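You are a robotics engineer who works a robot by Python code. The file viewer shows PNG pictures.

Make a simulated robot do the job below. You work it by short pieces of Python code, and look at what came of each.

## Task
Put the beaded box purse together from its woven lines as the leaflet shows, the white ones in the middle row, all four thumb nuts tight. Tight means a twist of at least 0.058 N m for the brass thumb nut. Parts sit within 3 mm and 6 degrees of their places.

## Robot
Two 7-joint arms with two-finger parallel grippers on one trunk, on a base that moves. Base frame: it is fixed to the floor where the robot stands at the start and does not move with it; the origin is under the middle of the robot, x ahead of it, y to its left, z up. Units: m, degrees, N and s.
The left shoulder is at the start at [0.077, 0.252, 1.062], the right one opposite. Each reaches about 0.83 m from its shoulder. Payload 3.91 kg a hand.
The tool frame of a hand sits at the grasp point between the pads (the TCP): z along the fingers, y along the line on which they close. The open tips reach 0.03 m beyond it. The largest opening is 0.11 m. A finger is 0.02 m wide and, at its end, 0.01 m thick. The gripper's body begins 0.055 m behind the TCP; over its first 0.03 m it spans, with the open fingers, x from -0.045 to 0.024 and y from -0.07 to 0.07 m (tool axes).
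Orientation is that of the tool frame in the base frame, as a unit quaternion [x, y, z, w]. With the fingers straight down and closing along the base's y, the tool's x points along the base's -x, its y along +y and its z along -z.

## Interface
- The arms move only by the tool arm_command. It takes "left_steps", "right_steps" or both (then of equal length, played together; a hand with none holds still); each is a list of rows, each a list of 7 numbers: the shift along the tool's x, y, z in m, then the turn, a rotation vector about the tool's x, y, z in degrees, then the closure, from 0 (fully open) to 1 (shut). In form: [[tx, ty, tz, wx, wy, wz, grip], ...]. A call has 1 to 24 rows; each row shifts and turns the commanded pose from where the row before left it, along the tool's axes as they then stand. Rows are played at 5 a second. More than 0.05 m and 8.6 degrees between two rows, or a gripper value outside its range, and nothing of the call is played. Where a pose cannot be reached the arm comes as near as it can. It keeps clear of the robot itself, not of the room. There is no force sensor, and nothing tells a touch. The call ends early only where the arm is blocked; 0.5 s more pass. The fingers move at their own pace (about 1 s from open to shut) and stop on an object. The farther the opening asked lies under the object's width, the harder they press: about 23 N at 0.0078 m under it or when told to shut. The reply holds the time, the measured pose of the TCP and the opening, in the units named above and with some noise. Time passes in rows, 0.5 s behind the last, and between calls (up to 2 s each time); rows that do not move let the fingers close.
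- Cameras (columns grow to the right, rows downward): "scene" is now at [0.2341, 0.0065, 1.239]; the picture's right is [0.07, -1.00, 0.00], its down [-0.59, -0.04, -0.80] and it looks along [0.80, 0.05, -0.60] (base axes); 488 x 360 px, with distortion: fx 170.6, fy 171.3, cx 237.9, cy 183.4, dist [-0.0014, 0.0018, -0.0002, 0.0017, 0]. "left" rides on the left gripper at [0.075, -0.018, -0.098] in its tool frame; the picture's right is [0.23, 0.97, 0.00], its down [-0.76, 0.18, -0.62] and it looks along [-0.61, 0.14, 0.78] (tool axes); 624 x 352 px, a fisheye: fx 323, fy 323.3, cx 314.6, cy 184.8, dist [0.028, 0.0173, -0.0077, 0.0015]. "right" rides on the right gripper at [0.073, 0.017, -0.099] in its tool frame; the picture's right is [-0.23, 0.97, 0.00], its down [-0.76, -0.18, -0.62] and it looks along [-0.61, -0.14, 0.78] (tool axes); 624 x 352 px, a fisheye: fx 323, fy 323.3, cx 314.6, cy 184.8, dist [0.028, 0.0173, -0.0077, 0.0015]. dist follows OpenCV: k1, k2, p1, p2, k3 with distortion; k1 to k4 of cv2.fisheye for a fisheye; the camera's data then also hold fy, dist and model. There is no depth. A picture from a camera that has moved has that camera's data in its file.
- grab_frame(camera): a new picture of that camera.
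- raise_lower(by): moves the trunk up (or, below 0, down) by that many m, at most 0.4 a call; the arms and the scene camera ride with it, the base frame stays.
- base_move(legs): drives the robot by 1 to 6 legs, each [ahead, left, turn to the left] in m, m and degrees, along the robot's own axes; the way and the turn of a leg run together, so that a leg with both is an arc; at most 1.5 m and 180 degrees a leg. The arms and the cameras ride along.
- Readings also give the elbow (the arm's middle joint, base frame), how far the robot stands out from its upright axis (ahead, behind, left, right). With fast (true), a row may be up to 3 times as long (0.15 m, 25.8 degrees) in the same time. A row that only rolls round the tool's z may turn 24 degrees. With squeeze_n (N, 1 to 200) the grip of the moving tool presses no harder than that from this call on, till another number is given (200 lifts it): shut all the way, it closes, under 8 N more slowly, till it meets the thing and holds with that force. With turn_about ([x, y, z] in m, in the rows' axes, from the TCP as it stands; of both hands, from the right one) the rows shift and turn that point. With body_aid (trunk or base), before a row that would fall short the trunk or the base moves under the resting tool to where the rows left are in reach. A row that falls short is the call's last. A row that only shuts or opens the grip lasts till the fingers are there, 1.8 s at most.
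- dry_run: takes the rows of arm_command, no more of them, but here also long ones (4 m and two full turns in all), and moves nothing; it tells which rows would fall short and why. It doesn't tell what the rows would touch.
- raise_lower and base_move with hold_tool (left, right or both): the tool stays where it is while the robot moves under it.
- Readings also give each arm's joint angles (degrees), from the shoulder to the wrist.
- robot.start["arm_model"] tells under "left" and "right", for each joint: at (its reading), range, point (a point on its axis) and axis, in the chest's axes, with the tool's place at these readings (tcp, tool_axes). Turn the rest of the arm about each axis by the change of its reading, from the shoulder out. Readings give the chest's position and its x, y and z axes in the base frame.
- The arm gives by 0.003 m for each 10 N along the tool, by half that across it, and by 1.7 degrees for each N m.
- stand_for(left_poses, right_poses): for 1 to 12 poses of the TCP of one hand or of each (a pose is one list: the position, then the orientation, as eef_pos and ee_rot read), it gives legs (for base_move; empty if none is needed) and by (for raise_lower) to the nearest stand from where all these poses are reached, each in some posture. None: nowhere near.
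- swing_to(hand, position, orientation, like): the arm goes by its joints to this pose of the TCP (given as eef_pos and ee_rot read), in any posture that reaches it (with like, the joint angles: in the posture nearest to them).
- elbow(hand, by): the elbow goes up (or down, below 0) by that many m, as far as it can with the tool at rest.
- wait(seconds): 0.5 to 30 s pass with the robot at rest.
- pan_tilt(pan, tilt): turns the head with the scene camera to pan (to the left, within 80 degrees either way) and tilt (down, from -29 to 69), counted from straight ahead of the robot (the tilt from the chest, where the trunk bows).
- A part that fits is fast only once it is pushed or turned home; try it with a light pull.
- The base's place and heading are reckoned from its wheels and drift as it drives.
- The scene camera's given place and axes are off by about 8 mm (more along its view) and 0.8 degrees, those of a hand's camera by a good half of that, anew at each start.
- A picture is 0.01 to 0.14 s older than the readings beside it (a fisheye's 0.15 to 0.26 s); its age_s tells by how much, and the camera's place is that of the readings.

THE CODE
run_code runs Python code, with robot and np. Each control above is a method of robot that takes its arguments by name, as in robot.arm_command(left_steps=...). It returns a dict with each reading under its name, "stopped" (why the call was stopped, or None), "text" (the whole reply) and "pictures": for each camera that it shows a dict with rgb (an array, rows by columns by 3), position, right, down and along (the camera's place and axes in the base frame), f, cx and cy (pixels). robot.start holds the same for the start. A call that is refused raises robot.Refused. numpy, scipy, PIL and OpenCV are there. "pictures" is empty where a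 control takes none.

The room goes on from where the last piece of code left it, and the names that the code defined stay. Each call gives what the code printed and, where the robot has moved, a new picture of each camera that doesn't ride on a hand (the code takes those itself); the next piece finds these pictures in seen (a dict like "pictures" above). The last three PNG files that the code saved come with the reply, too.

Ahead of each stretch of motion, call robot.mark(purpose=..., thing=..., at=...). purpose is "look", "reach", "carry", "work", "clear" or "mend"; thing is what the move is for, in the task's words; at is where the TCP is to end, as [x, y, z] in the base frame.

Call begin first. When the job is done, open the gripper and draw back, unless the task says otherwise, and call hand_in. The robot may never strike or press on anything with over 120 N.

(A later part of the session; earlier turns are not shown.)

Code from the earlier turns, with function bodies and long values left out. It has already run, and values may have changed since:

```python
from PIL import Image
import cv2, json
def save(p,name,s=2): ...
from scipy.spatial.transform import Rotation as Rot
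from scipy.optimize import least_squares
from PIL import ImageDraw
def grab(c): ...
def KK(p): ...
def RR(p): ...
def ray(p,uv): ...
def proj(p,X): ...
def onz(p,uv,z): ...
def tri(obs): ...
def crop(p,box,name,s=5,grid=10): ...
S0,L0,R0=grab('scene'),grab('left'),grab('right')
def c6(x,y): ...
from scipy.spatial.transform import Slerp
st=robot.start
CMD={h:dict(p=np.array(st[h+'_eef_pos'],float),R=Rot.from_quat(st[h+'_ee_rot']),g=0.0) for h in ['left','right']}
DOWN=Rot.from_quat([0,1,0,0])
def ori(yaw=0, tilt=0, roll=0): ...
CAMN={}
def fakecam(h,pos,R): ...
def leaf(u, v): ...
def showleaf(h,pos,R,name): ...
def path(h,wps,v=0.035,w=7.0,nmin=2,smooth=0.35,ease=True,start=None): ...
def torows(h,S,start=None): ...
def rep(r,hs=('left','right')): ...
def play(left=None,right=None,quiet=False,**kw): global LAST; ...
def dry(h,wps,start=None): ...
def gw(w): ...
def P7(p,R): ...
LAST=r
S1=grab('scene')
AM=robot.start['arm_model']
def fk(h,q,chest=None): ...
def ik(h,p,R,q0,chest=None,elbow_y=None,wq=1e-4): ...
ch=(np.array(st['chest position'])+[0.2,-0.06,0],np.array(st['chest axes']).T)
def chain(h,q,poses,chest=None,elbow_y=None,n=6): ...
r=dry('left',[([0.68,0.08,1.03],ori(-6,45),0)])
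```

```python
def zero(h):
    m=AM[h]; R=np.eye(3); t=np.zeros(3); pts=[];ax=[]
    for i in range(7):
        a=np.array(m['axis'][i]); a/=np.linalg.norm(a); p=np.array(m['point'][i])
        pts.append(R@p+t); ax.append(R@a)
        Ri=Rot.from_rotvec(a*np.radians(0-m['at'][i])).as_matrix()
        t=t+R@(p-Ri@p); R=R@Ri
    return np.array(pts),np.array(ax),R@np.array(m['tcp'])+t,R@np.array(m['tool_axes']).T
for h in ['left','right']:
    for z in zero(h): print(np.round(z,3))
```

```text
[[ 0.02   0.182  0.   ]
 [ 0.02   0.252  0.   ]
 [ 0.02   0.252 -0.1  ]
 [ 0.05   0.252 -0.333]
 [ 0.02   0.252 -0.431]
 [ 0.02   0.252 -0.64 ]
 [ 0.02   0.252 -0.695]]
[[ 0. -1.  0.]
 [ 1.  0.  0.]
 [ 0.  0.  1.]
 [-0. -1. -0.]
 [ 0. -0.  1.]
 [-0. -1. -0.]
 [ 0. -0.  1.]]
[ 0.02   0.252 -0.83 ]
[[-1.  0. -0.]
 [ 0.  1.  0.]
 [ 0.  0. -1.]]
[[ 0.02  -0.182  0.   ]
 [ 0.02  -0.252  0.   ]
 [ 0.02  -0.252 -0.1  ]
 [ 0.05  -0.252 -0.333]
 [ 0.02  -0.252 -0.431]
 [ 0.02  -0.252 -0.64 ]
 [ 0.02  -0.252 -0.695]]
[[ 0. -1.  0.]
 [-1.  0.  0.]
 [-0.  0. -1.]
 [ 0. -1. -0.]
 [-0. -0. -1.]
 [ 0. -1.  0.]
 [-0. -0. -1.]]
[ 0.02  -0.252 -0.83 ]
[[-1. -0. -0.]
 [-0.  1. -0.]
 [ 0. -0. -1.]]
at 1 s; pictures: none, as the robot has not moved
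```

```python
def Ry(a): return Rot.from_euler('y',a).as_matrix()
def ikall(h,p,R,chest,psis=np.arange(-180,180,3)):
    sg=1 if h=='left' else -1
    cp,ca=chest; S=np.array([0.02,0.252*sg,0]); Rt=ca.T@R.as_matrix(); W=ca.T@(np.array(p)-cp)-0.19*Rt[:,2]
    v=W-S; d=np.linalg.norm(v); a=np.array([0.03,0,-0.333]); b=np.array([-0.03,0,-0.307])
    la,lb=np.linalg.norm(a),np.linalg.norm(b); c=(d*d-la*la-lb*lb)/(2*la*lb)
    if abs(c)>1: return []
    q4=np.arccos(c)+np.arctan2(.03,.333)+np.arctan2(.03,.307)
    w0=a+Ry(-q4)@b; u=v/d
    e1=w0/np.linalg.norm(w0); e2=a-(a@e1)*e1; e2/=np.linalg.norm(e2); F0=np.c_[e1,e2,np.cross(e1,e2)]
    up=ca.T@[0,0,1.]; n1=up-(up@u)*u; n1/=np.linalg.norm(n1); n2=np.cross(n1,u)*sg
    rg=np.array(AM[h]['range']); out=[]
    for ps in psis:
        f2=n1*np.cos(np.radians(ps))+n2*np.sin(np.radians(ps)); U=np.c_[u,f2,np.cross(u,f2)]@F0.T
        A=Rot.from_matrix(U).as_euler('YXZ',degrees=True)
        B=Rot.from_matrix((U@Ry(-q4)).T@Rt@np.diag([-1,1,-1.])).as_euler('ZYZ',degrees=True)
        for A_ in (A,np.array([A[0]+180,180-A[1],A[2]+180])):
            for B_ in (B,np.array([B[0]+180,-B[1],B[2]+180])):
                q=np.array([-A_[0],A_[1]*sg,A_[2]*sg,np.degrees(q4),B_[0]*sg,-B_[1],B_[2]*sg]); q=(q+180)%360-180
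                mg=min((q-rg[:,0]).min(),(rg[:,1]-q).min())
                out.append((ps,q,mg,cp+ca@(S+U@a)))
    return out
import warnings; warnings.filterwarnings('ignore')
ch0=(np.array(st['chest position']),np.array(st['chest axes']).T)
def scan(h,p,R,chest,step=15,mm=3):
    o=[x for x in ikall(h,p,R,chest,np.arange(-180,180,step)) if x[2]>mm]
    print('--',h,p)
    for ps,q,mg,el in o: print('  ',ps,np.round(q).astype(int),round(mg),np.round(el,2))
scan('left',st['left_eef_pos'],DOWN,ch0); scan('right',st['right_eef_pos'],DOWN,ch0)
scan('left',[0.56,0.19,0.81],ori(-90),ch)
scan('left',[0.55,-0.02,0.93],ori(-83),ch)
scan('right',[0.56,-0.2,0.81],ori(90),ch)
scan('right',[0.58,0.06,0.93],ori(7),ch)
```

```text
-- left [0.362, 0.0554, 1.1305]
   75 [158  23 -83 107 128 -99  89] 12 [0.33 0.35 1.25]
   75 [158  23 -83 107 -52  99 -91] 12 [0.33 0.35 1.25]
   90 [ 146   20  -69  107  122 -109   96] 6 [0.37 0.34 1.2 ]
   90 [146  20 -69 107 -58 109 -84] 6 [0.37 0.34 1.2 ]
-- right [0.4178, -0.3367, 1.0535]
   45 [ 24 142  13 115 138 -71  27] 5 [ 0.14 -0.45  1.32]
   45 [  24  142   13  115  -42   71 -153] 5 [ 0.14 -0.45  1.32]
   60 [ 19 130  26 115 129 -81  36] 17 [ 0.16 -0.5   1.28]
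   60 [  19  130   26  115  -51   81 -144] 17 [ 0.16 -0.5   1.28]
   75 [  7 120  45 115 121 -91  44] 24 [ 0.18 -0.53  1.22]
   75 [   7  120   45  115  -59   91 -136] 24 [ 0.18 -0.53  1.22]
   90 [ 163   66 -106  115  114 -103   50] 7 [ 0.21 -0.55  1.16]
   90 [ 163   66 -106  115  -66  103 -130] 7 [ 0.21 -0.55  1.16]
   90 [ -17  114   74  115  114 -103   50] 12 [ 0.21 -0.55  1.16]
   90 [ -17  114   74  115  -66  103 -130] 12 [ 0.21 -0.55  1.16]
-- left [0.56, 0.19, 0.81]
   45 [-15 141  24 138  89 -44 -10] 6 [0.49 0.39 1.22]
   60 [ 155   51 -142  138   85  -58  -11] 5 [0.48 0.44 1.16]
   60 [ 155   51 -142  138  -95   58  169] 3 [0.48 0.44 1.16]
   60 [-25 129  38 138  85 -58 -11] 6 [0.48 0.44 1.16]
   60 [-25 129  38 138 -95  58 169] 3 [0.48 0.44 1.16]
   75 [ 137   60 -121  138   82  -72  -13] 6 [0.46 0.47 1.1 ]
   75 [ 137   60 -121  138  -98   72  167] 5 [0.46 0.47 1.1 ]
   75 [-43 120  59 138  82 -72 -13] 6 [0.46 0.47 1.1 ]
   75 [-43 120  59 138 -98  72 167] 5 [0.46 0.47 1.1 ]
   90 [110  64 -90 138  78 -86 -16] 6 [0.45 0.48 1.03]
   90 [ 110   64  -90  138 -102   86  164] 6 [0.45 0.48 1.03]
   105 [  82   60  -59  138   73 -100  -19] 6 [0.43 0.47 0.95]
   105 [  82   60  -59  138 -107  100  161] 6 [0.43 0.47 0.95]
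-- left [0.55, -0.02, 0.93]
   45 [ 167   13 -120  125  122  -55    7] 3 [0.52 0.24 1.28]
   60 [ 155   18 -109  125  112  -67   14] 15 [0.56 0.27 1.23]
   60 [ 155   18 -109  125  -68   67 -166] 6 [0.56 0.27 1.23]
   75 [141  21 -97 125 105 -80  19] 19 [0.58 0.28 1.16]
   75 [ 141   21  -97  125  -75   80 -161] 11 [0.58 0.28 1.16]
   90 [127  21 -84 125  99 -94  22] 19 [0.6  0.28 1.1 ]
   90 [ 127   21  -84  125  -81   94 -158] 14 [0.6  0.28 1.1 ]
   105 [ 114   18  -71  125   93 -107   23] 8 [0.6  0.27 1.03]
   105 [ 114   18  -71  125  -87  107 -157] 8 [0.6  0.27 1.03]
-- right [0.56, -0.2, 0.81]
   45 [ 156   21 -140  133   93  -44    7] 7 [ 0.55 -0.42  1.22]
   60 [ 145   31 -128  133   88  -58    7] 11 [ 0.56 -0.46  1.16]
   75 [ 132   37 -113  133   83  -72    5] 11 [ 0.56 -0.49  1.1 ]
   75 [-48 143  67 133  83 -72   5] 4 [ 0.56 -0.49  1.1 ]
   90 [115  41 -96 133  79 -86   3] 11 [ 0.55 -0.51  1.03]
   105 [  98   40  -77  133   74 -100    0] 11 [ 0.53 -0.5   0.95]
-- right [0.58, 0.06, 0.93]
   45 [ 158  -11 -113   93  128  -63   81] 12 [ 0.55 -0.22  1.24]
   45 [ 158  -11 -113   93  -52   63  -99] 12 [ 0.55 -0.22  1.24]
   60 [ 148   -8 -104   93  116  -73   87] 15 [ 0.57 -0.24  1.2 ]
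   60 [ 148   -8 -104   93  -64   73  -93] 15 [ 0.57 -0.24  1.2 ]
   75 [138  -6 -94  93 105 -83  91] 17 [ 0.59 -0.25  1.15]
   75 [138  -6 -94  93 -75  83 -89] 17 [ 0.59 -0.25  1.15]
   90 [127  -6 -85  93  95 -94  93] 17 [ 0.6  -0.25  1.09]
   90 [127  -6 -85  93 -85  94 -87] 17 [ 0.6  -0.25  1.09]
   105 [ 117   -8  -75   93   85 -106   93] 9 [ 0.6  -0.24  1.04]
   105 [117  -8 -75  93 -95 106 -87] 9 [ 0.6  -0.24  1.04]
at 1 s; pictures: none, as the robot has not moved
```

```python
def rect(p,x0,x1,y0,y1,z,res=0.001,name=None,grid=0.02,interp=cv2.INTER_CUBIC):
    xs=np.arange(x1,x0,-res); ys=np.arange(y1,y0,-res)
    X,Y=np.meshgrid(xs,ys,indexing='ij')
    uv=proj(p,np.c_[X.ravel(),Y.ravel(),np.full(X.size,z)]).astype(np.float32).reshape(*X.shape,2)
    a=cv2.remap(p['rgb'],uv[...,0],uv[...,1],interp); im=Image.fromarray(a)
    if grid:
        d=ImageDraw.Draw(im)
        for x in np.arange(np.ceil(x0/grid)*grid,x1,grid): r=(x1-x)/res; d.line([0,r,8,r],fill='cyan'); d.text((10,r-5),'%.3f'%x,fill='cyan')
        for y in np.arange(np.ceil(y0/grid)*grid,y1,grid): c=(y1-y)/res; d.line([c,0,c,8],fill='cyan'); d.text((c-14,10),'%.3f'%y,fill='cyan')
    if name: im.save(name)
    return im
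def avg(c,n=6):
    ps=[grab(c) for i in range(n)]; p=dict(ps[0]); p['rgb']=np.mean([q['rgb'].astype(float) for q in ps],0).round().astype(np.uint8)
    for k in ['position','right','down','along']: p[k]=np.mean([q[k] for q in ps],0)
    print(c,'pos sd mm',np.std([q['position'] for q in ps],0)*1000,'img sd',np.std([q['rgb'].astype(float) for q in ps],0).mean())
    return p
S1=avg('scene'); L0=avg('left'); R0=avg('right')
rect(S1,0.48,0.98,-0.44,0.42,0.80,0.0007,'a.png',0.05)
rect(R0,0.48,0.78,-0.40,0.15,0.80,0.0005,'b.png',0.05)
rect(L0,0.48,0.78,-0.2,0.35,0.80,0.0005,'c.png',0.05)
```

```text
scene pos sd mm [0. 0. 0.] img sd 0.6646325862622049
left pos sd mm [0. 0. 0.] img sd 4.487836998740245
right pos sd mm [0. 0. 0.] img sd 4.46762418079812
at 1 s; pictures: a.png, b.png, c.png
```

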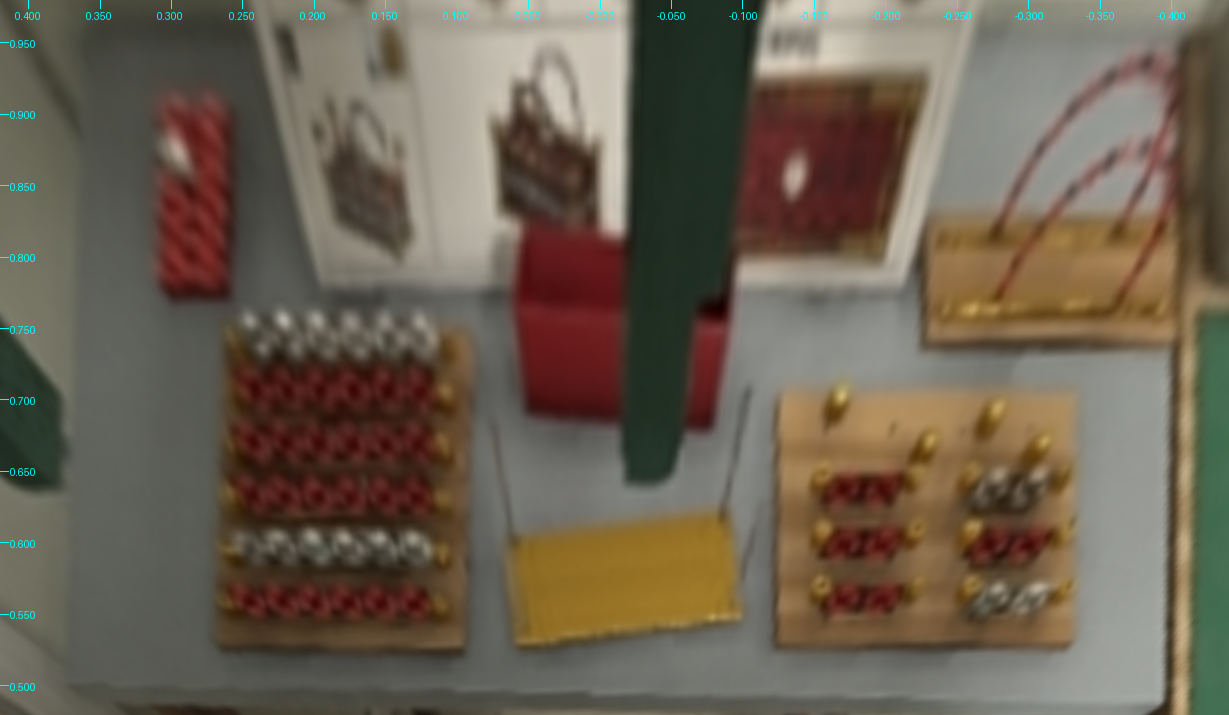

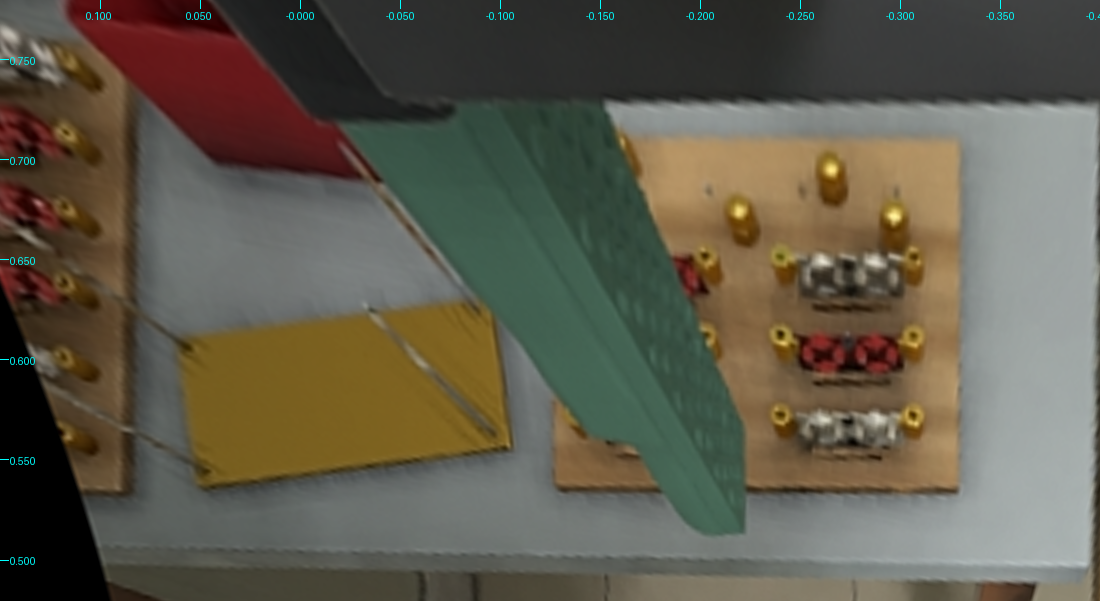

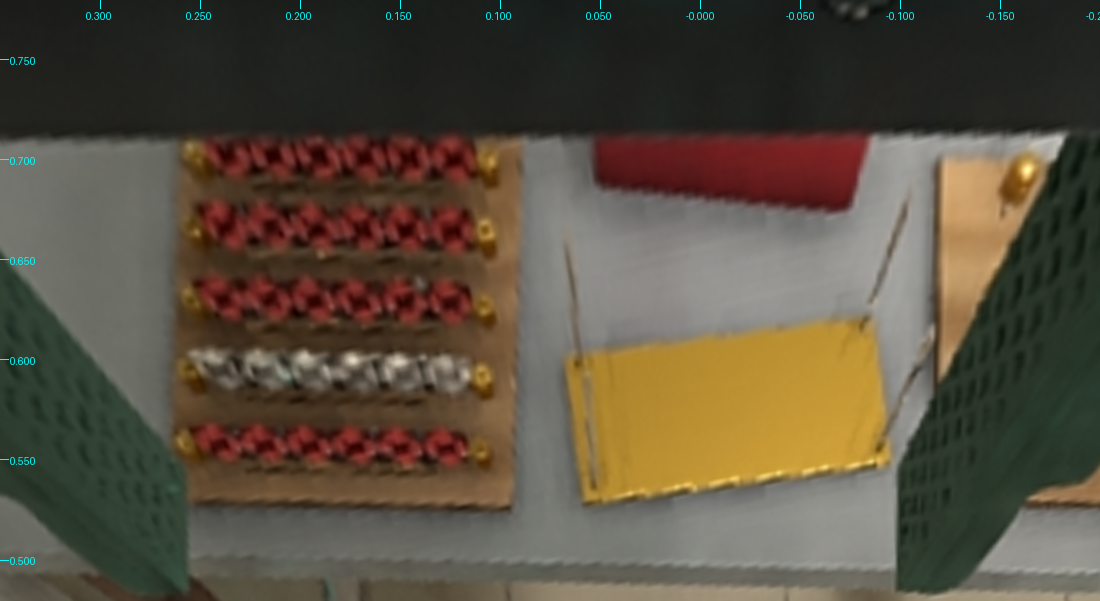

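```python
print('frame',onz(S1,[(430/2.5,722/2.5),(445/2.5,690/2.5),(412/2.5,795/2.5),(470/2.5,625/2.5),(803/2.5,797/2.5),(600/2.5,899/2.5)],0))
qs=np.array(LAST['left_joint angles'])
qp=np.array([166,4,-70,80,115,-85,97.])
for s in np.linspace(0,1,5):
    t,M,pts=fk('left',qs+(qp-qs)*s); print(np.round(t,3),np.round(M[:,2],2),'el',np.round(pts[3],3),'wr',np.round(pts[5],3))
ch=(ch0[0]+[0.2,0,0],ch0[1])
scan('right',[0.68,-0.02,1.03],ori(4,45),ch)
scan('right',[0.737,0.16,0.82],ori(90),ch)
scan('right',[0.56,-0.277,0.82],ori(90),ch)
scan('right',[0.56,-0.277,0.82],ori(0),ch)
scan('right',[0.58,0.055,0.95],ori(7),ch)
scan('right',[0.58,0.055,0.95],ori(187),ch)
showleaf('right',[0.66,-0.02,1.03],ori(6,42),'a.png')
```

```text
frame [[ 0.504   0.4319  0.    ]
 [ 0.5786  0.4154  0.    ]
 [ 0.359   0.4273  0.    ]
 [ 0.7542  0.3925  0.    ]
 [ 0.3947 -0.4607  0.    ]
 [ 0.2139 -0.0058  0.    ]]
[0.363 0.056 1.131] [-0. -0. -1.] el [0.372 0.338 1.196] wr [0.363 0.057 1.321]
[0.369 0.011 1.167] [ 0.06 -0.13 -0.99] el [0.363 0.316 1.225] wr [0.358 0.036 1.355]
[ 0.373 -0.034  1.205] [ 0.13 -0.26 -0.96] el [0.35  0.293 1.252] wr [0.348 0.015 1.387]
[ 0.373 -0.077  1.245] [ 0.21 -0.38 -0.9 ] el [0.333 0.27  1.278] wr [ 0.334 -0.006  1.417]
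[ 0.37  -0.118  1.288] [ 0.28 -0.48 -0.83] el [0.312 0.247 1.301] wr [ 0.316 -0.026  1.445]
-- right [0.68, -0.02, 1.03]
   60 [ 158   18 -104  122   73  -78  104] 12 [ 0.55 -0.33  1.25]
   60 [ 158   18 -104  122 -107   78  -76] 12 [ 0.55 -0.33  1.25]
   75 [145  20 -92 122  67 -91  99] 22 [ 0.58 -0.34  1.19]
   75 [ 145   20  -92  122 -113   91  -81] 22 [ 0.58 -0.34  1.19]
   90 [ 131   18  -79  122   59 -103   93] 12 [ 0.6  -0.33  1.12]
   90 [ 131   18  -79  122 -121  103  -87] 12 [ 0.6  -0.33  1.12]
-- right [0.737, 0.16, 0.82]
-- right [0.56, -0.277, 0.82]
   45 [-10 137  19 138  92 -44 -18] 6 [ 0.47 -0.47  1.23]
   45 [-10 137  19 138 -88  44 162] 6 [ 0.47 -0.47  1.23]
   60 [-19 125  32 138  87 -58 -18] 6 [ 0.45 -0.52  1.17]
   60 [-19 125  32 138 -93  58 162] 6 [ 0.45 -0.52  1.17]
   75 [ 143   65 -125  138   84  -73  -19] 6 [ 0.44 -0.54  1.1 ]
   75 [ 143   65 -125  138  -96   73  161] 6 [ 0.44 -0.54  1.1 ]
   75 [-37 115  55 138  84 -73 -19] 6 [ 0.44 -0.54  1.1 ]
   75 [-37 115  55 138 -96  73 161] 6 [ 0.44 -0.54  1.1 ]
   90 [109  69 -87 138  80 -87 -21] 6 [ 0.42 -0.55  1.03]
   90 [ 109   69  -87  138 -100   87  159] 6 [ 0.42 -0.55  1.03]
   105 [  77   64  -51  138   75 -101  -24] 6 [ 0.41 -0.54  0.96]
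   105 [  77   64  -51  138 -105  101  156] 6 [ 0.41 -0.54  0.96]
-- right [0.56, -0.277, 0.82]
   45 [-10 137  19 138  92 -44  72] 6 [ 0.47 -0.47  1.23]
   45 [ -10  137   19  138  -88   44 -108] 6 [ 0.47 -0.47  1.23]
   60 [-19 125  32 138  87 -58  72] 6 [ 0.45 -0.52  1.17]
   60 [ -19  125   32  138  -93   58 -108] 6 [ 0.45 -0.52  1.17]
   75 [ 143   65 -125  138   84  -73   71] 6 [ 0.44 -0.54  1.1 ]
   75 [ 143   65 -125  138  -96   73 -109] 6 [ 0.44 -0.54  1.1 ]
   75 [-37 115  55 138  84 -73  71] 6 [ 0.44 -0.54  1.1 ]
   75 [ -37  115   55  138  -96   73 -109] 6 [ 0.44 -0.54  1.1 ]
   90 [109  69 -87 138  80 -87  69] 6 [ 0.42 -0.55  1.03]
   90 [ 109   69  -87  138 -100   87 -111] 6 [ 0.42 -0.55  1.03]
   105 [  77   64  -51  138   75 -101   66] 6 [ 0.41 -0.54  0.96]
   105 [  77   64  -51  138 -105  101 -114] 6 [ 0.41 -0.54  0.96]
-- right [0.58, 0.055, 0.95]
   45 [ 162    0 -114  105  128  -62   80] 8 [ 0.54 -0.22  1.27]
   45 [ 162    0 -114  105  -52   62 -100] 8 [ 0.54 -0.22  1.27]
   60 [ 152    3 -104  105  117  -72   87] 18 [ 0.57 -0.24  1.22]
   60 [ 152    3 -104  105  -63   72  -93] 18 [ 0.57 -0.24  1.22]
   75 [140   5 -93 105 107 -84  91] 28 [ 0.6  -0.25  1.16]
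   75 [140   5 -93 105 -73  84 -89] 28 [ 0.6  -0.25  1.16]
   90 [129   5 -83 105  98 -96  94] 19 [ 0.61 -0.25  1.1 ]
   90 [129   5 -83 105 -82  96 -86] 19 [ 0.61 -0.25  1.1 ]
   105 [ 118    2  -72  105   90 -108   95] 7 [ 0.61 -0.24  1.04]
   105 [118   2 -72 105 -90 108 -85] 7 [ 0.61 -0.24  1.04]
-- right [0.58, 0.055, 0.95]
   45 [ 162    0 -114  105  128  -62 -100] 8 [ 0.54 -0.22  1.27]
   45 [ 162    0 -114  105  -52   62   80] 8 [ 0.54 -0.22  1.27]
   60 [ 152    3 -104  105  117  -72  -93] 18 [ 0.57 -0.24  1.22]
   60 [ 152    3 -104  105  -63   72   87] 18 [ 0.57 -0.24  1.22]
   75 [140   5 -93 105 107 -84 -89] 28 [ 0.6  -0.25  1.16]
   75 [140   5 -93 105 -73  84  91] 28 [ 0.6  -0.25  1.16]
   90 [129   5 -83 105  98 -96 -86] 19 [ 0.61 -0.25  1.1 ]
   90 [129   5 -83 105 -82  96  94] 19 [ 0.61 -0.25  1.1 ]
   105 [ 118    2  -72  105   90 -108  -85] 7 [ 0.61 -0.24  1.04]
   105 [118   2 -72 105 -90 108  95] 7 [ 0.61 -0.24  1.04]
[ 0.5367 -0.0145  1.0544]
at 1 s; pictures: a.png
```

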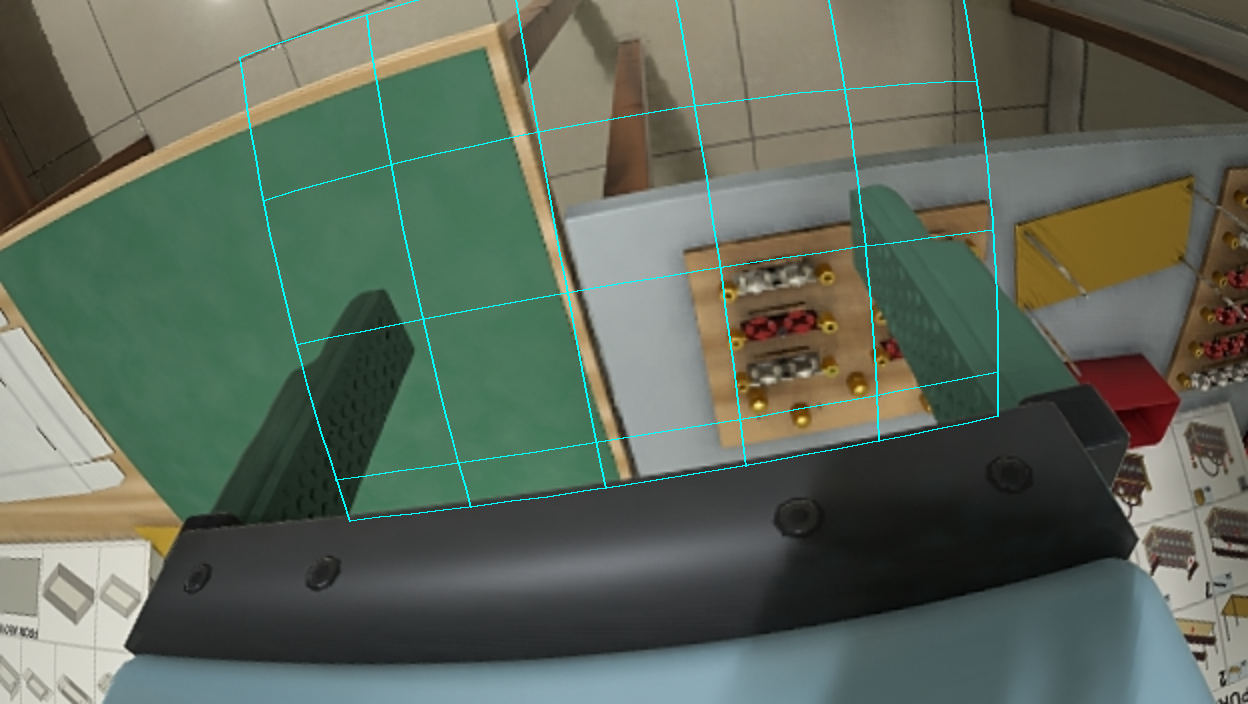

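```python
def chest_at(x,y,hd):
    Rz=Rot.from_euler('z',hd,degrees=True).as_matrix()
    return (np.array([x,y,0])+Rz@np.array([0.0632,0.0015,1.0733]),Rz@ch0[1])
def marg(h,p,R,chest,psis=(60,75,90,100)):
    o=[x for x in ikall(h,p,R,chest,psis) if x[1][1]<90 and x[1][5]<0]
    if not o: return -99
    return max(min(x[2],x[1][3]-20) for x in o)
PS=[([0.737,0.165,0.825],90),([0.737,0.165,0.9],90),([0.558,0.165,0.825],90),([0.558,0.165,0.9],90),([0.56,-0.277,0.825],90),([0.56,-0.277,0.88],90),([0.56,-0.183,0.88],90),([0.57,0.055,0.95],7),([0.545,-0.03,0.95],97),([0.55,-0.09,0.93],7),([0.812,-0.32,0.87],90),([0.812,-0.32,0.95],90),([0.58,-0.03,1.02],97)]
res=[]
for hd in (5,10,15,20,25):
    for x in (0.12,0.14,0.16,0.18,0.2,0.22):
        for y in (-0.06,-0.03,0,0.02):
            c=chest_at(x,y,hd); m=[marg('right',p,ori(a),c) for p,a in PS]
            res.append((min(m),x,y,hd,np.round(m).astype(int),np.round(c[0]+c[1]@[0.02,0.252,0],3)[:2]))
res.sort(key=lambda t:-t[0])
for t in res[:14]: print(t)
```

```text
(np.float64(12.632062713504922), 0.12, 0.02, 10, array([14, 14, 26, 25, 14, 14, 13, 28, 22, 16, 33, 26, 18]), array([0.155, 0.284]))
(np.float64(8.951122512557049), 0.16, 0.02, 5, array([10, 11, 19, 19, 10,  9,  9, 29, 19, 13, 34, 27, 20]), array([0.218, 0.28 ]))
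(np.float64(8.93093919233263), 0.14, 0, 10, array([13, 13, 22, 22, 10,  9,  9, 29, 20, 14, 34, 25, 19]), array([0.175, 0.264]))
(np.float64(8.800402242979942), 0.12, 0, 15, array([21, 21, 29, 29, 10,  9,  9, 28, 19, 13, 32, 22, 16]), array([0.132, 0.266]))
(np.float64(8.570944253261018), 0.14, 0.02, 10, array([18, 18, 26, 25, 10, 10,  9, 28, 18, 12, 34, 24, 17]), array([0.175, 0.284]))
(np.float64(8.531158330874632), 0.12, -0.03, 15, array([11, 12, 24, 24,  9,  9, 10, 29, 23, 16, 33, 23, 18]), array([0.132, 0.236]))
(np.float64(8.419023346044867), 0.12, 0.02, 15, array([25, 25, 31, 32, 11, 10,  8, 27, 17, 12, 31, 21, 15]), array([0.132, 0.286]))
(np.float64(6.797611041296193), 0.12, 0, 10, array([ 7,  8, 22, 23, 14, 13, 13, 29, 24, 18, 33, 26, 19]), array([0.155, 0.264]))
(np.float64(5.863156390417487), 0.14, 0.02, 5, array([ 6,  6, 19, 19, 14, 13, 13, 29, 23, 17, 33, 26, 20]), array([0.198, 0.28 ]))
(np.float64(5.093159695578095), 0.12, -0.03, 20, array([24, 24, 29, 30,  6,  5,  6, 27, 18, 11, 27, 19, 15]), array([0.109, 0.236]))
(np.float64(4.974261784490523), 0.18, 0.02, 5, array([13, 13, 19, 19,  6,  5,  5, 29, 16, 10, 34, 24, 19]), array([0.238, 0.28 ]))
(np.float64(4.963711171726004), 0.16, 0, 10, array([16, 16, 22, 22,  6,  5,  5, 28, 17, 11, 32, 22, 18]), array([0.195, 0.264]))
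(np.float64(4.839748990933231), 0.18, 0, 5, array([ 8,  9, 15, 15,  6,  5,  6, 29, 19, 12, 34, 25, 20]), array([0.238, 0.26 ]))
(np.float64(4.8238086811060725), 0.14, 0, 15, array([23, 23, 29, 28,  6,  5,  5, 27, 16,  9, 29, 19, 16]), array([0.152, 0.266]))
at 1 s; pictures: none, as the robot has not moved
```

```python
for qp in ([164,8,-70,70,95,-85,97.],[162,8,-75,68,90,-85,97.],[164,8,-75,72,85,-80,97.]):
    t,M,pts=fk('left',qp); print(qp,np.round(t,3),np.round(M[:,2],2),'el',np.round(pts[3],3),'wr',np.round(pts[5],3),'cam',np.round(t+M@CAMN['left'][0],3),np.round(M@CAMN['left'][1][:,2],2))
ch=chest_at(0.14,0,10)
scan('right',[0.66,-0.02,1.03],ori(8,42),ch)
scan('right',[0.57,-0.05,1.0],ori(97),ch)
```

```text
[164, 8, -70, 70, 95, -85, 97.0] [ 0.497 -0.056  1.35 ] [ 0.6  -0.45 -0.66] el [0.32  0.27  1.292] wr [0.382 0.029 1.476] cam [ 0.382 -0.062  1.4  ] [ 0.92  0.06 -0.39]
[162, 8, -75, 68, 90, -85, 97.0] [ 0.548 -0.035  1.323] [ 0.66 -0.33 -0.67] el [0.33  0.269 1.282] wr [0.422 0.027 1.45 ] cam [ 0.434 -0.059  1.369] [ 0.91  0.2  -0.37]
[164, 8, -75, 72, 85, -80, 97.0] [ 0.535 -0.054  1.347] [ 0.75 -0.37 -0.56] el [0.322 0.269 1.291] wr [0.393 0.016 1.452] cam [ 0.414 -0.071  1.374] [ 0.97  0.15 -0.21]
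-- right [0.66, -0.02, 1.03]
   60 [ 163   30 -113  125   76  -73   98] 7 [ 0.52 -0.34  1.25]
   60 [ 163   30 -113  125 -104   73  -82] 7 [ 0.52 -0.34  1.25]
   75 [149  34 -97 125  70 -86  94] 19 [ 0.55 -0.35  1.19]
   75 [ 149   34  -97  125 -110   86  -86] 19 [ 0.55 -0.35  1.19]
   90 [133  34 -81 125  64 -99  89] 16 [ 0.57 -0.34  1.12]
   90 [ 133   34  -81  125 -116   99  -91] 16 [ 0.57 -0.34  1.12]
   105 [ 119   30  -65  125   56 -110   82] 5 [ 0.59 -0.32  1.06]
   105 [ 119   30  -65  125 -124  110  -98] 5 [ 0.59 -0.32  1.06]
-- right [0.57, -0.05, 1.0]
   60 [ 165   32 -116  118  122  -75  -13] 5 [ 0.51 -0.35  1.26]
   60 [ 165   32 -116  118  -58   75  167] 5 [ 0.51 -0.35  1.26]
   75 [151  36 -99 118 114 -86  -7] 19 [ 0.54 -0.36  1.2 ]
   90 [136  36 -82 118 108 -99  -2] 16 [ 0.57 -0.35  1.13]
   105 [ 121   32  -65  118  102 -112    1] 3 [ 0.58 -0.33  1.07]
at 1 s; pictures: none, as the robot has not moved
```

```python
def sync(r,hs=('left','right')):
    global LAST
    LAST=r
    for h in hs: CMD[h]['p']=np.array(r[h+'_eef_pos'],float); CMD[h]['R']=Rot.from_quat(r[h+'_ee_rot'])
qp=[163,10,-75,66,88,-80,97.]
t,M,pts=fk('left',qp); print(t,pts[3])
robot.mark(purpose='clear',thing='left hand out of the head camera\'s view and away from the door',at=[float(x) for x in t])
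r=robot.swing_to(hand='left',position=[float(x) for x in t],orientation=[float(x) for x in Rot.from_matrix(M).as_quat()],like=qp)
print(r['text']); sync(r,['left'])
```

```text
[ 0.5653 -0.0186  1.3553] [0.3254 0.2808 1.2857]
time: 3.1
left_eef_pos: [0.5657, -0.0186, 1.3551]
left_ee_rot: [-0.254, 0.853, -0.313, 0.332]
left_width: 0.1101
left_joint angles: [161.2, 9.0, -71.3, 65.2, 84.7, -82.4, 96.4]
left_elbow: [0.3293, 0.2766, 1.2778]
right_eef_pos: [0.4178, -0.3367, 1.0535]
right_ee_rot: [0.0, 1.0, 0.0, 0.0]
right_width: 0.1099
right_joint angles: [14.9, 126.2, 32.5, 115.0, 125.5, -84.7, 39.1]
right_elbow: [0.1605, -0.5108, 1.2541]
trunk travel left (down, up): [-0.325, 0.189]
robot x, y, heading: [-0.0018, -0.002, 0.2]
stands out: [0.607, 0.312, 0.354, 0.592]
chest position: [0.0615, -0.0005, 1.073]
chest axes: [[0.8455, 0.0, -0.534], [0.0, 1.0, 0.0], [0.534, 0.0, 0.8455]]
head pan, tilt: [2.4, 44.8]
at 3 s; pictures: scene
```

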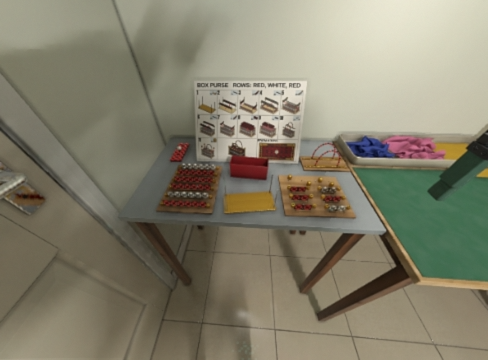

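```python
S2=avg('scene',4)
robot.mark(purpose='reach',thing='woven lines: step up to the table',at=[0.61,-0.27,1.05])
r=robot.base_move(legs=[[0.143,-0.025,10]])
print(r['text']); sync(r)
r=robot.pan_tilt(pan=-12,tilt=60); print(r['text']); sync(r)
S3=avg('scene',4); save(S3,'a.png',2.5); print({k:v for k,v in S3.items() if k!='rgb'})
```

```text
scene pos sd mm [0. 0. 0.] img sd 0.6047600686453187
time: 5.1
left_eef_pos: [0.7028, 0.0661, 1.3548]
left_ee_rot: [-0.326, 0.828, -0.284, 0.358]
left_width: 0.1101
left_joint angles: [161.1, 9.0, -71.4, 65.3, 84.6, -82.3, 96.4]
left_elbow: [0.4223, 0.3175, 1.2785]
right_eef_pos: [0.6115, -0.2724, 1.0528]
right_ee_rot: [-0.085, 0.996, 0.001, 0.001]
right_width: 0.1099
right_joint angles: [14.9, 126.2, 32.5, 115.0, 125.5, -84.7, 39.1]
right_elbow: [0.395, -0.4889, 1.2528]
trunk travel left (down, up): [-0.325, 0.19]
robot x, y, heading: [0.1423, -0.017, 9.8]
stands out: [0.607, 0.312, 0.354, 0.592]
chest position: [0.202, -0.0019, 1.0733]
chest axes: [[0.8334, 0.1438, -0.5336], [-0.1701, 0.9854, -0.0001], [0.5258, 0.0908, 0.8457]]
head pan, tilt: [2.4, 44.8]
time: 6.3
left_eef_pos: [0.7034, 0.0662, 1.3553]
left_ee_rot: [-0.326, 0.828, -0.284, 0.358]
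left_width: 0.1101
left_joint angles: [161.1, 9.0, -71.4, 65.3, 84.6, -82.3, 96.4]
left_elbow: [0.4223, 0.3175, 1.2785]
right_eef_pos: [0.6113, -0.2716, 1.0541]
right_ee_rot: [-0.085, 0.996, 0.001, 0.0]
right_width: 0.1099
right_joint angles: [14.9, 126.2, 32.5, 115.0, 125.5, -84.7, 39.1]
right_elbow: [0.395, -0.4889, 1.2528]
trunk travel left (down, up): [-0.325, 0.19]
robot x, y, heading: [0.1425, -0.017, 9.8]
stands out: [0.608, 0.312, 0.353, 0.592]
chest position: [0.2005, -0.0024, 1.0722]
chest axes: [[0.8332, 0.1439, -0.534], [-0.1702, 0.9854, 0.0], [0.5262, 0.0909, 0.8455]]
head pan, tilt: [-11.9, 60.0]
scene pos sd mm [0. 0. 0.] img sd 0.6047897918590828
{'position': array([0.3514, 0.0087, 1.2039]), 'right': array([-0.0369, -0.9993,  0.    ]), 'down': array([-0.8651,  0.032 , -0.5005]), 'along': array([ 0.5002, -0.0185, -0.8657]), 'f': 170.6, 'cx': 237.9, 'cy': 183.4, 'fy': 171.3, 'dist': array([-0.0014,  0.0018, -0.0002,  0.0017,  0.    ]), 'model': 'radial', 'age_s': 0.048}
at 6 s; pictures: scene, a.png
```

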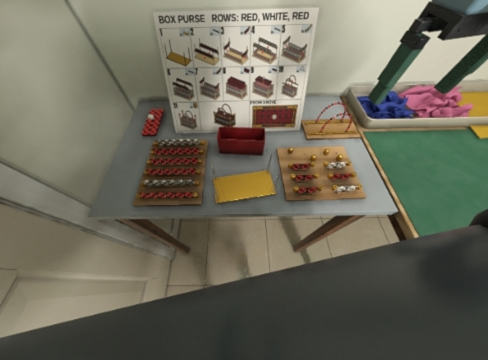

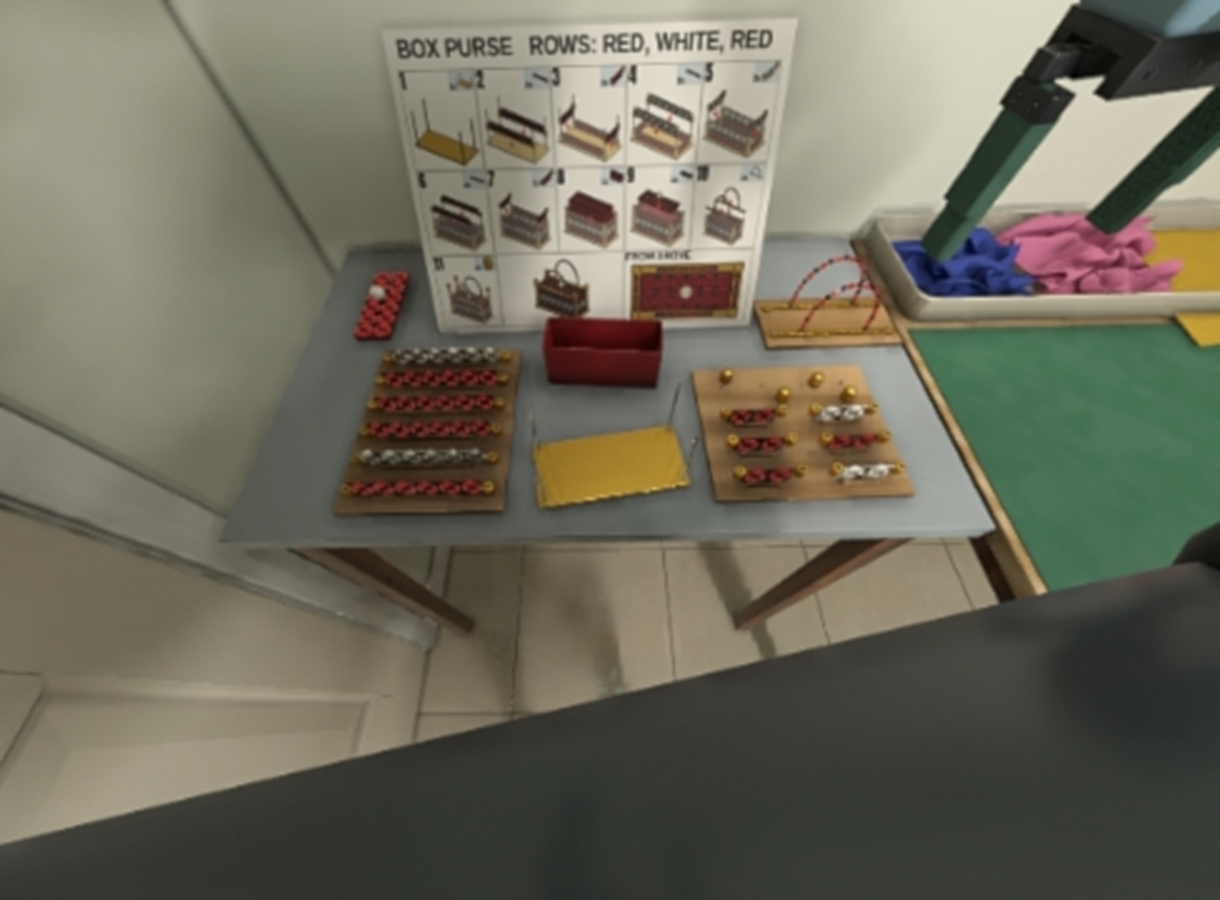

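```python
crop(S3,(145,0,330,140),'a.png',7,0)
L1=avg('left'); R1=avg('right'); save(L1,'b.png'); save(R1,'c.png')
print(R1['position'],L1['position'])
```

```text
left pos sd mm [0. 0. 0.] img sd 4.183748694369821
right pos sd mm [0. 0. 0.] img sd 4.1328041293179485
[ 0.5354 -0.2675  1.1523] [0.5939 0.021  1.3955]
at 6 s; pictures: a.png, b.png, c.png
```

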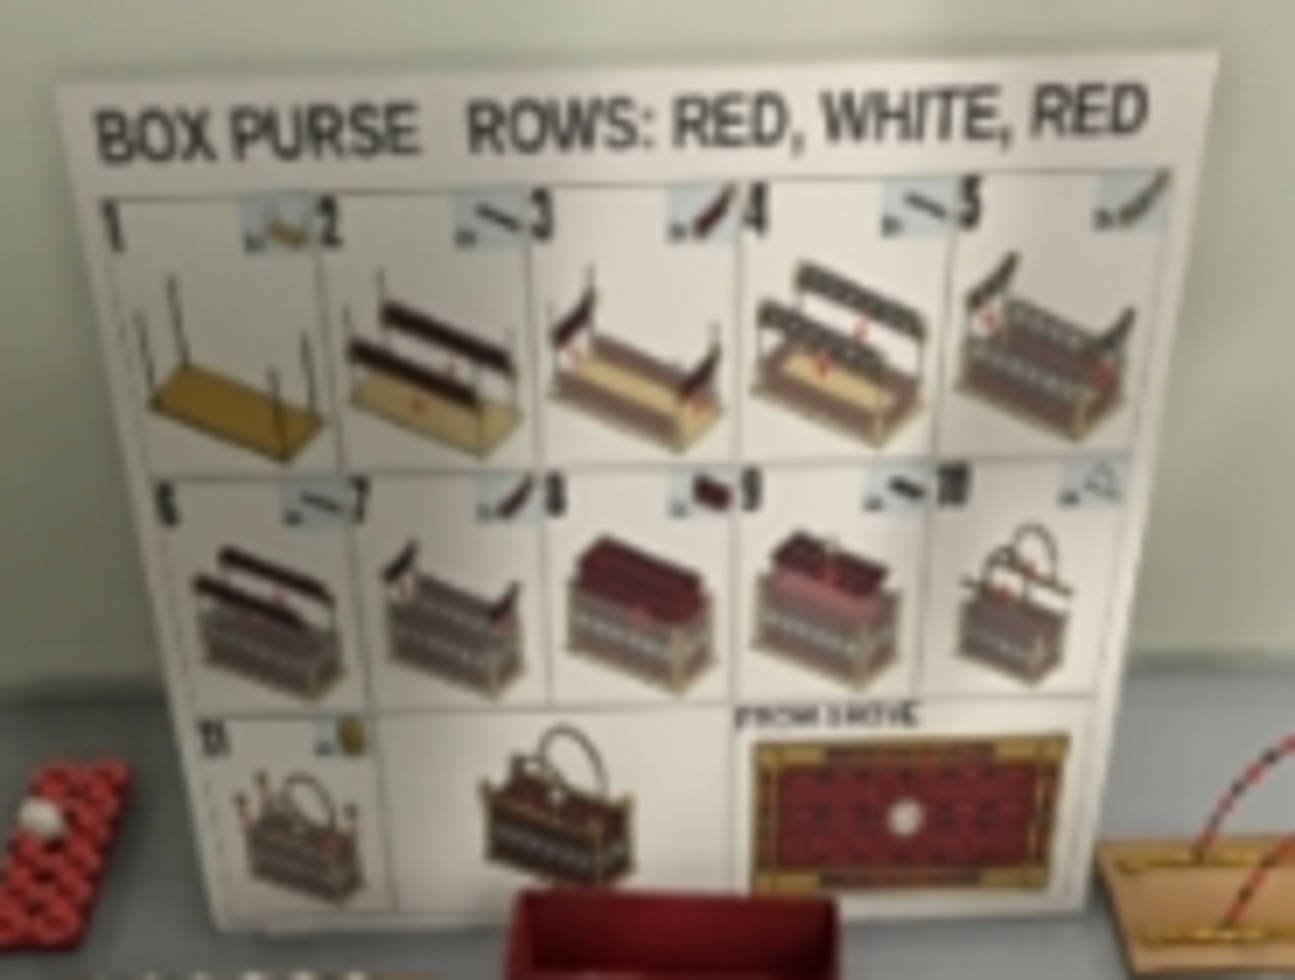

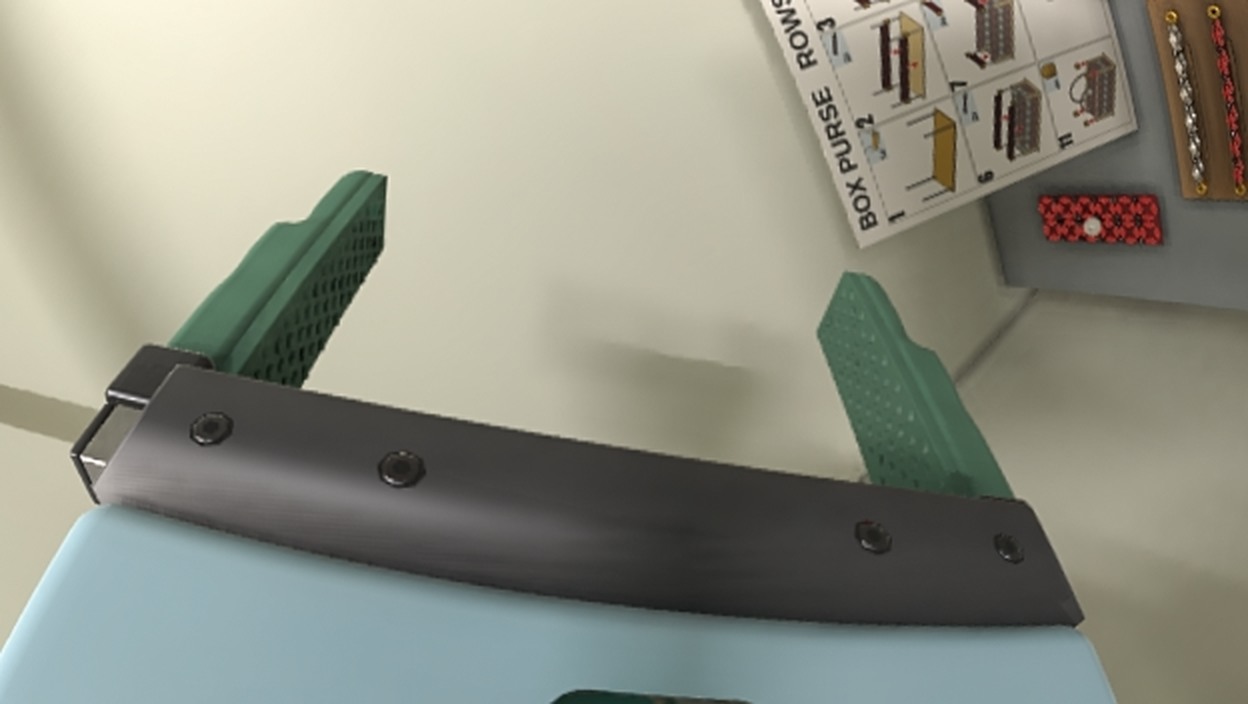

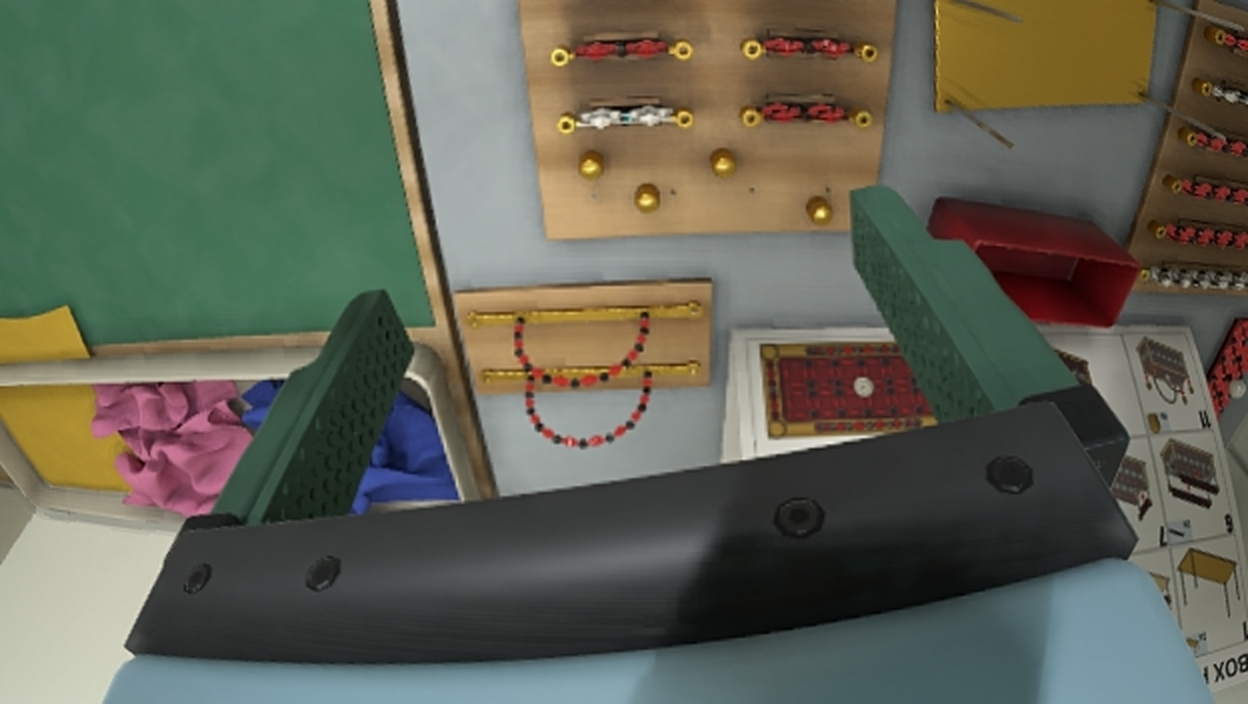

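```python
crop(R1,(255,0,455,125),'a.png',7)
crop(R1,(220,130,480,235),'b.png',5)
crop(R1,(455,0,624,170),'c.png',6)
```

```text
at 6 s; pictures: a.png, b.png, c.png
```

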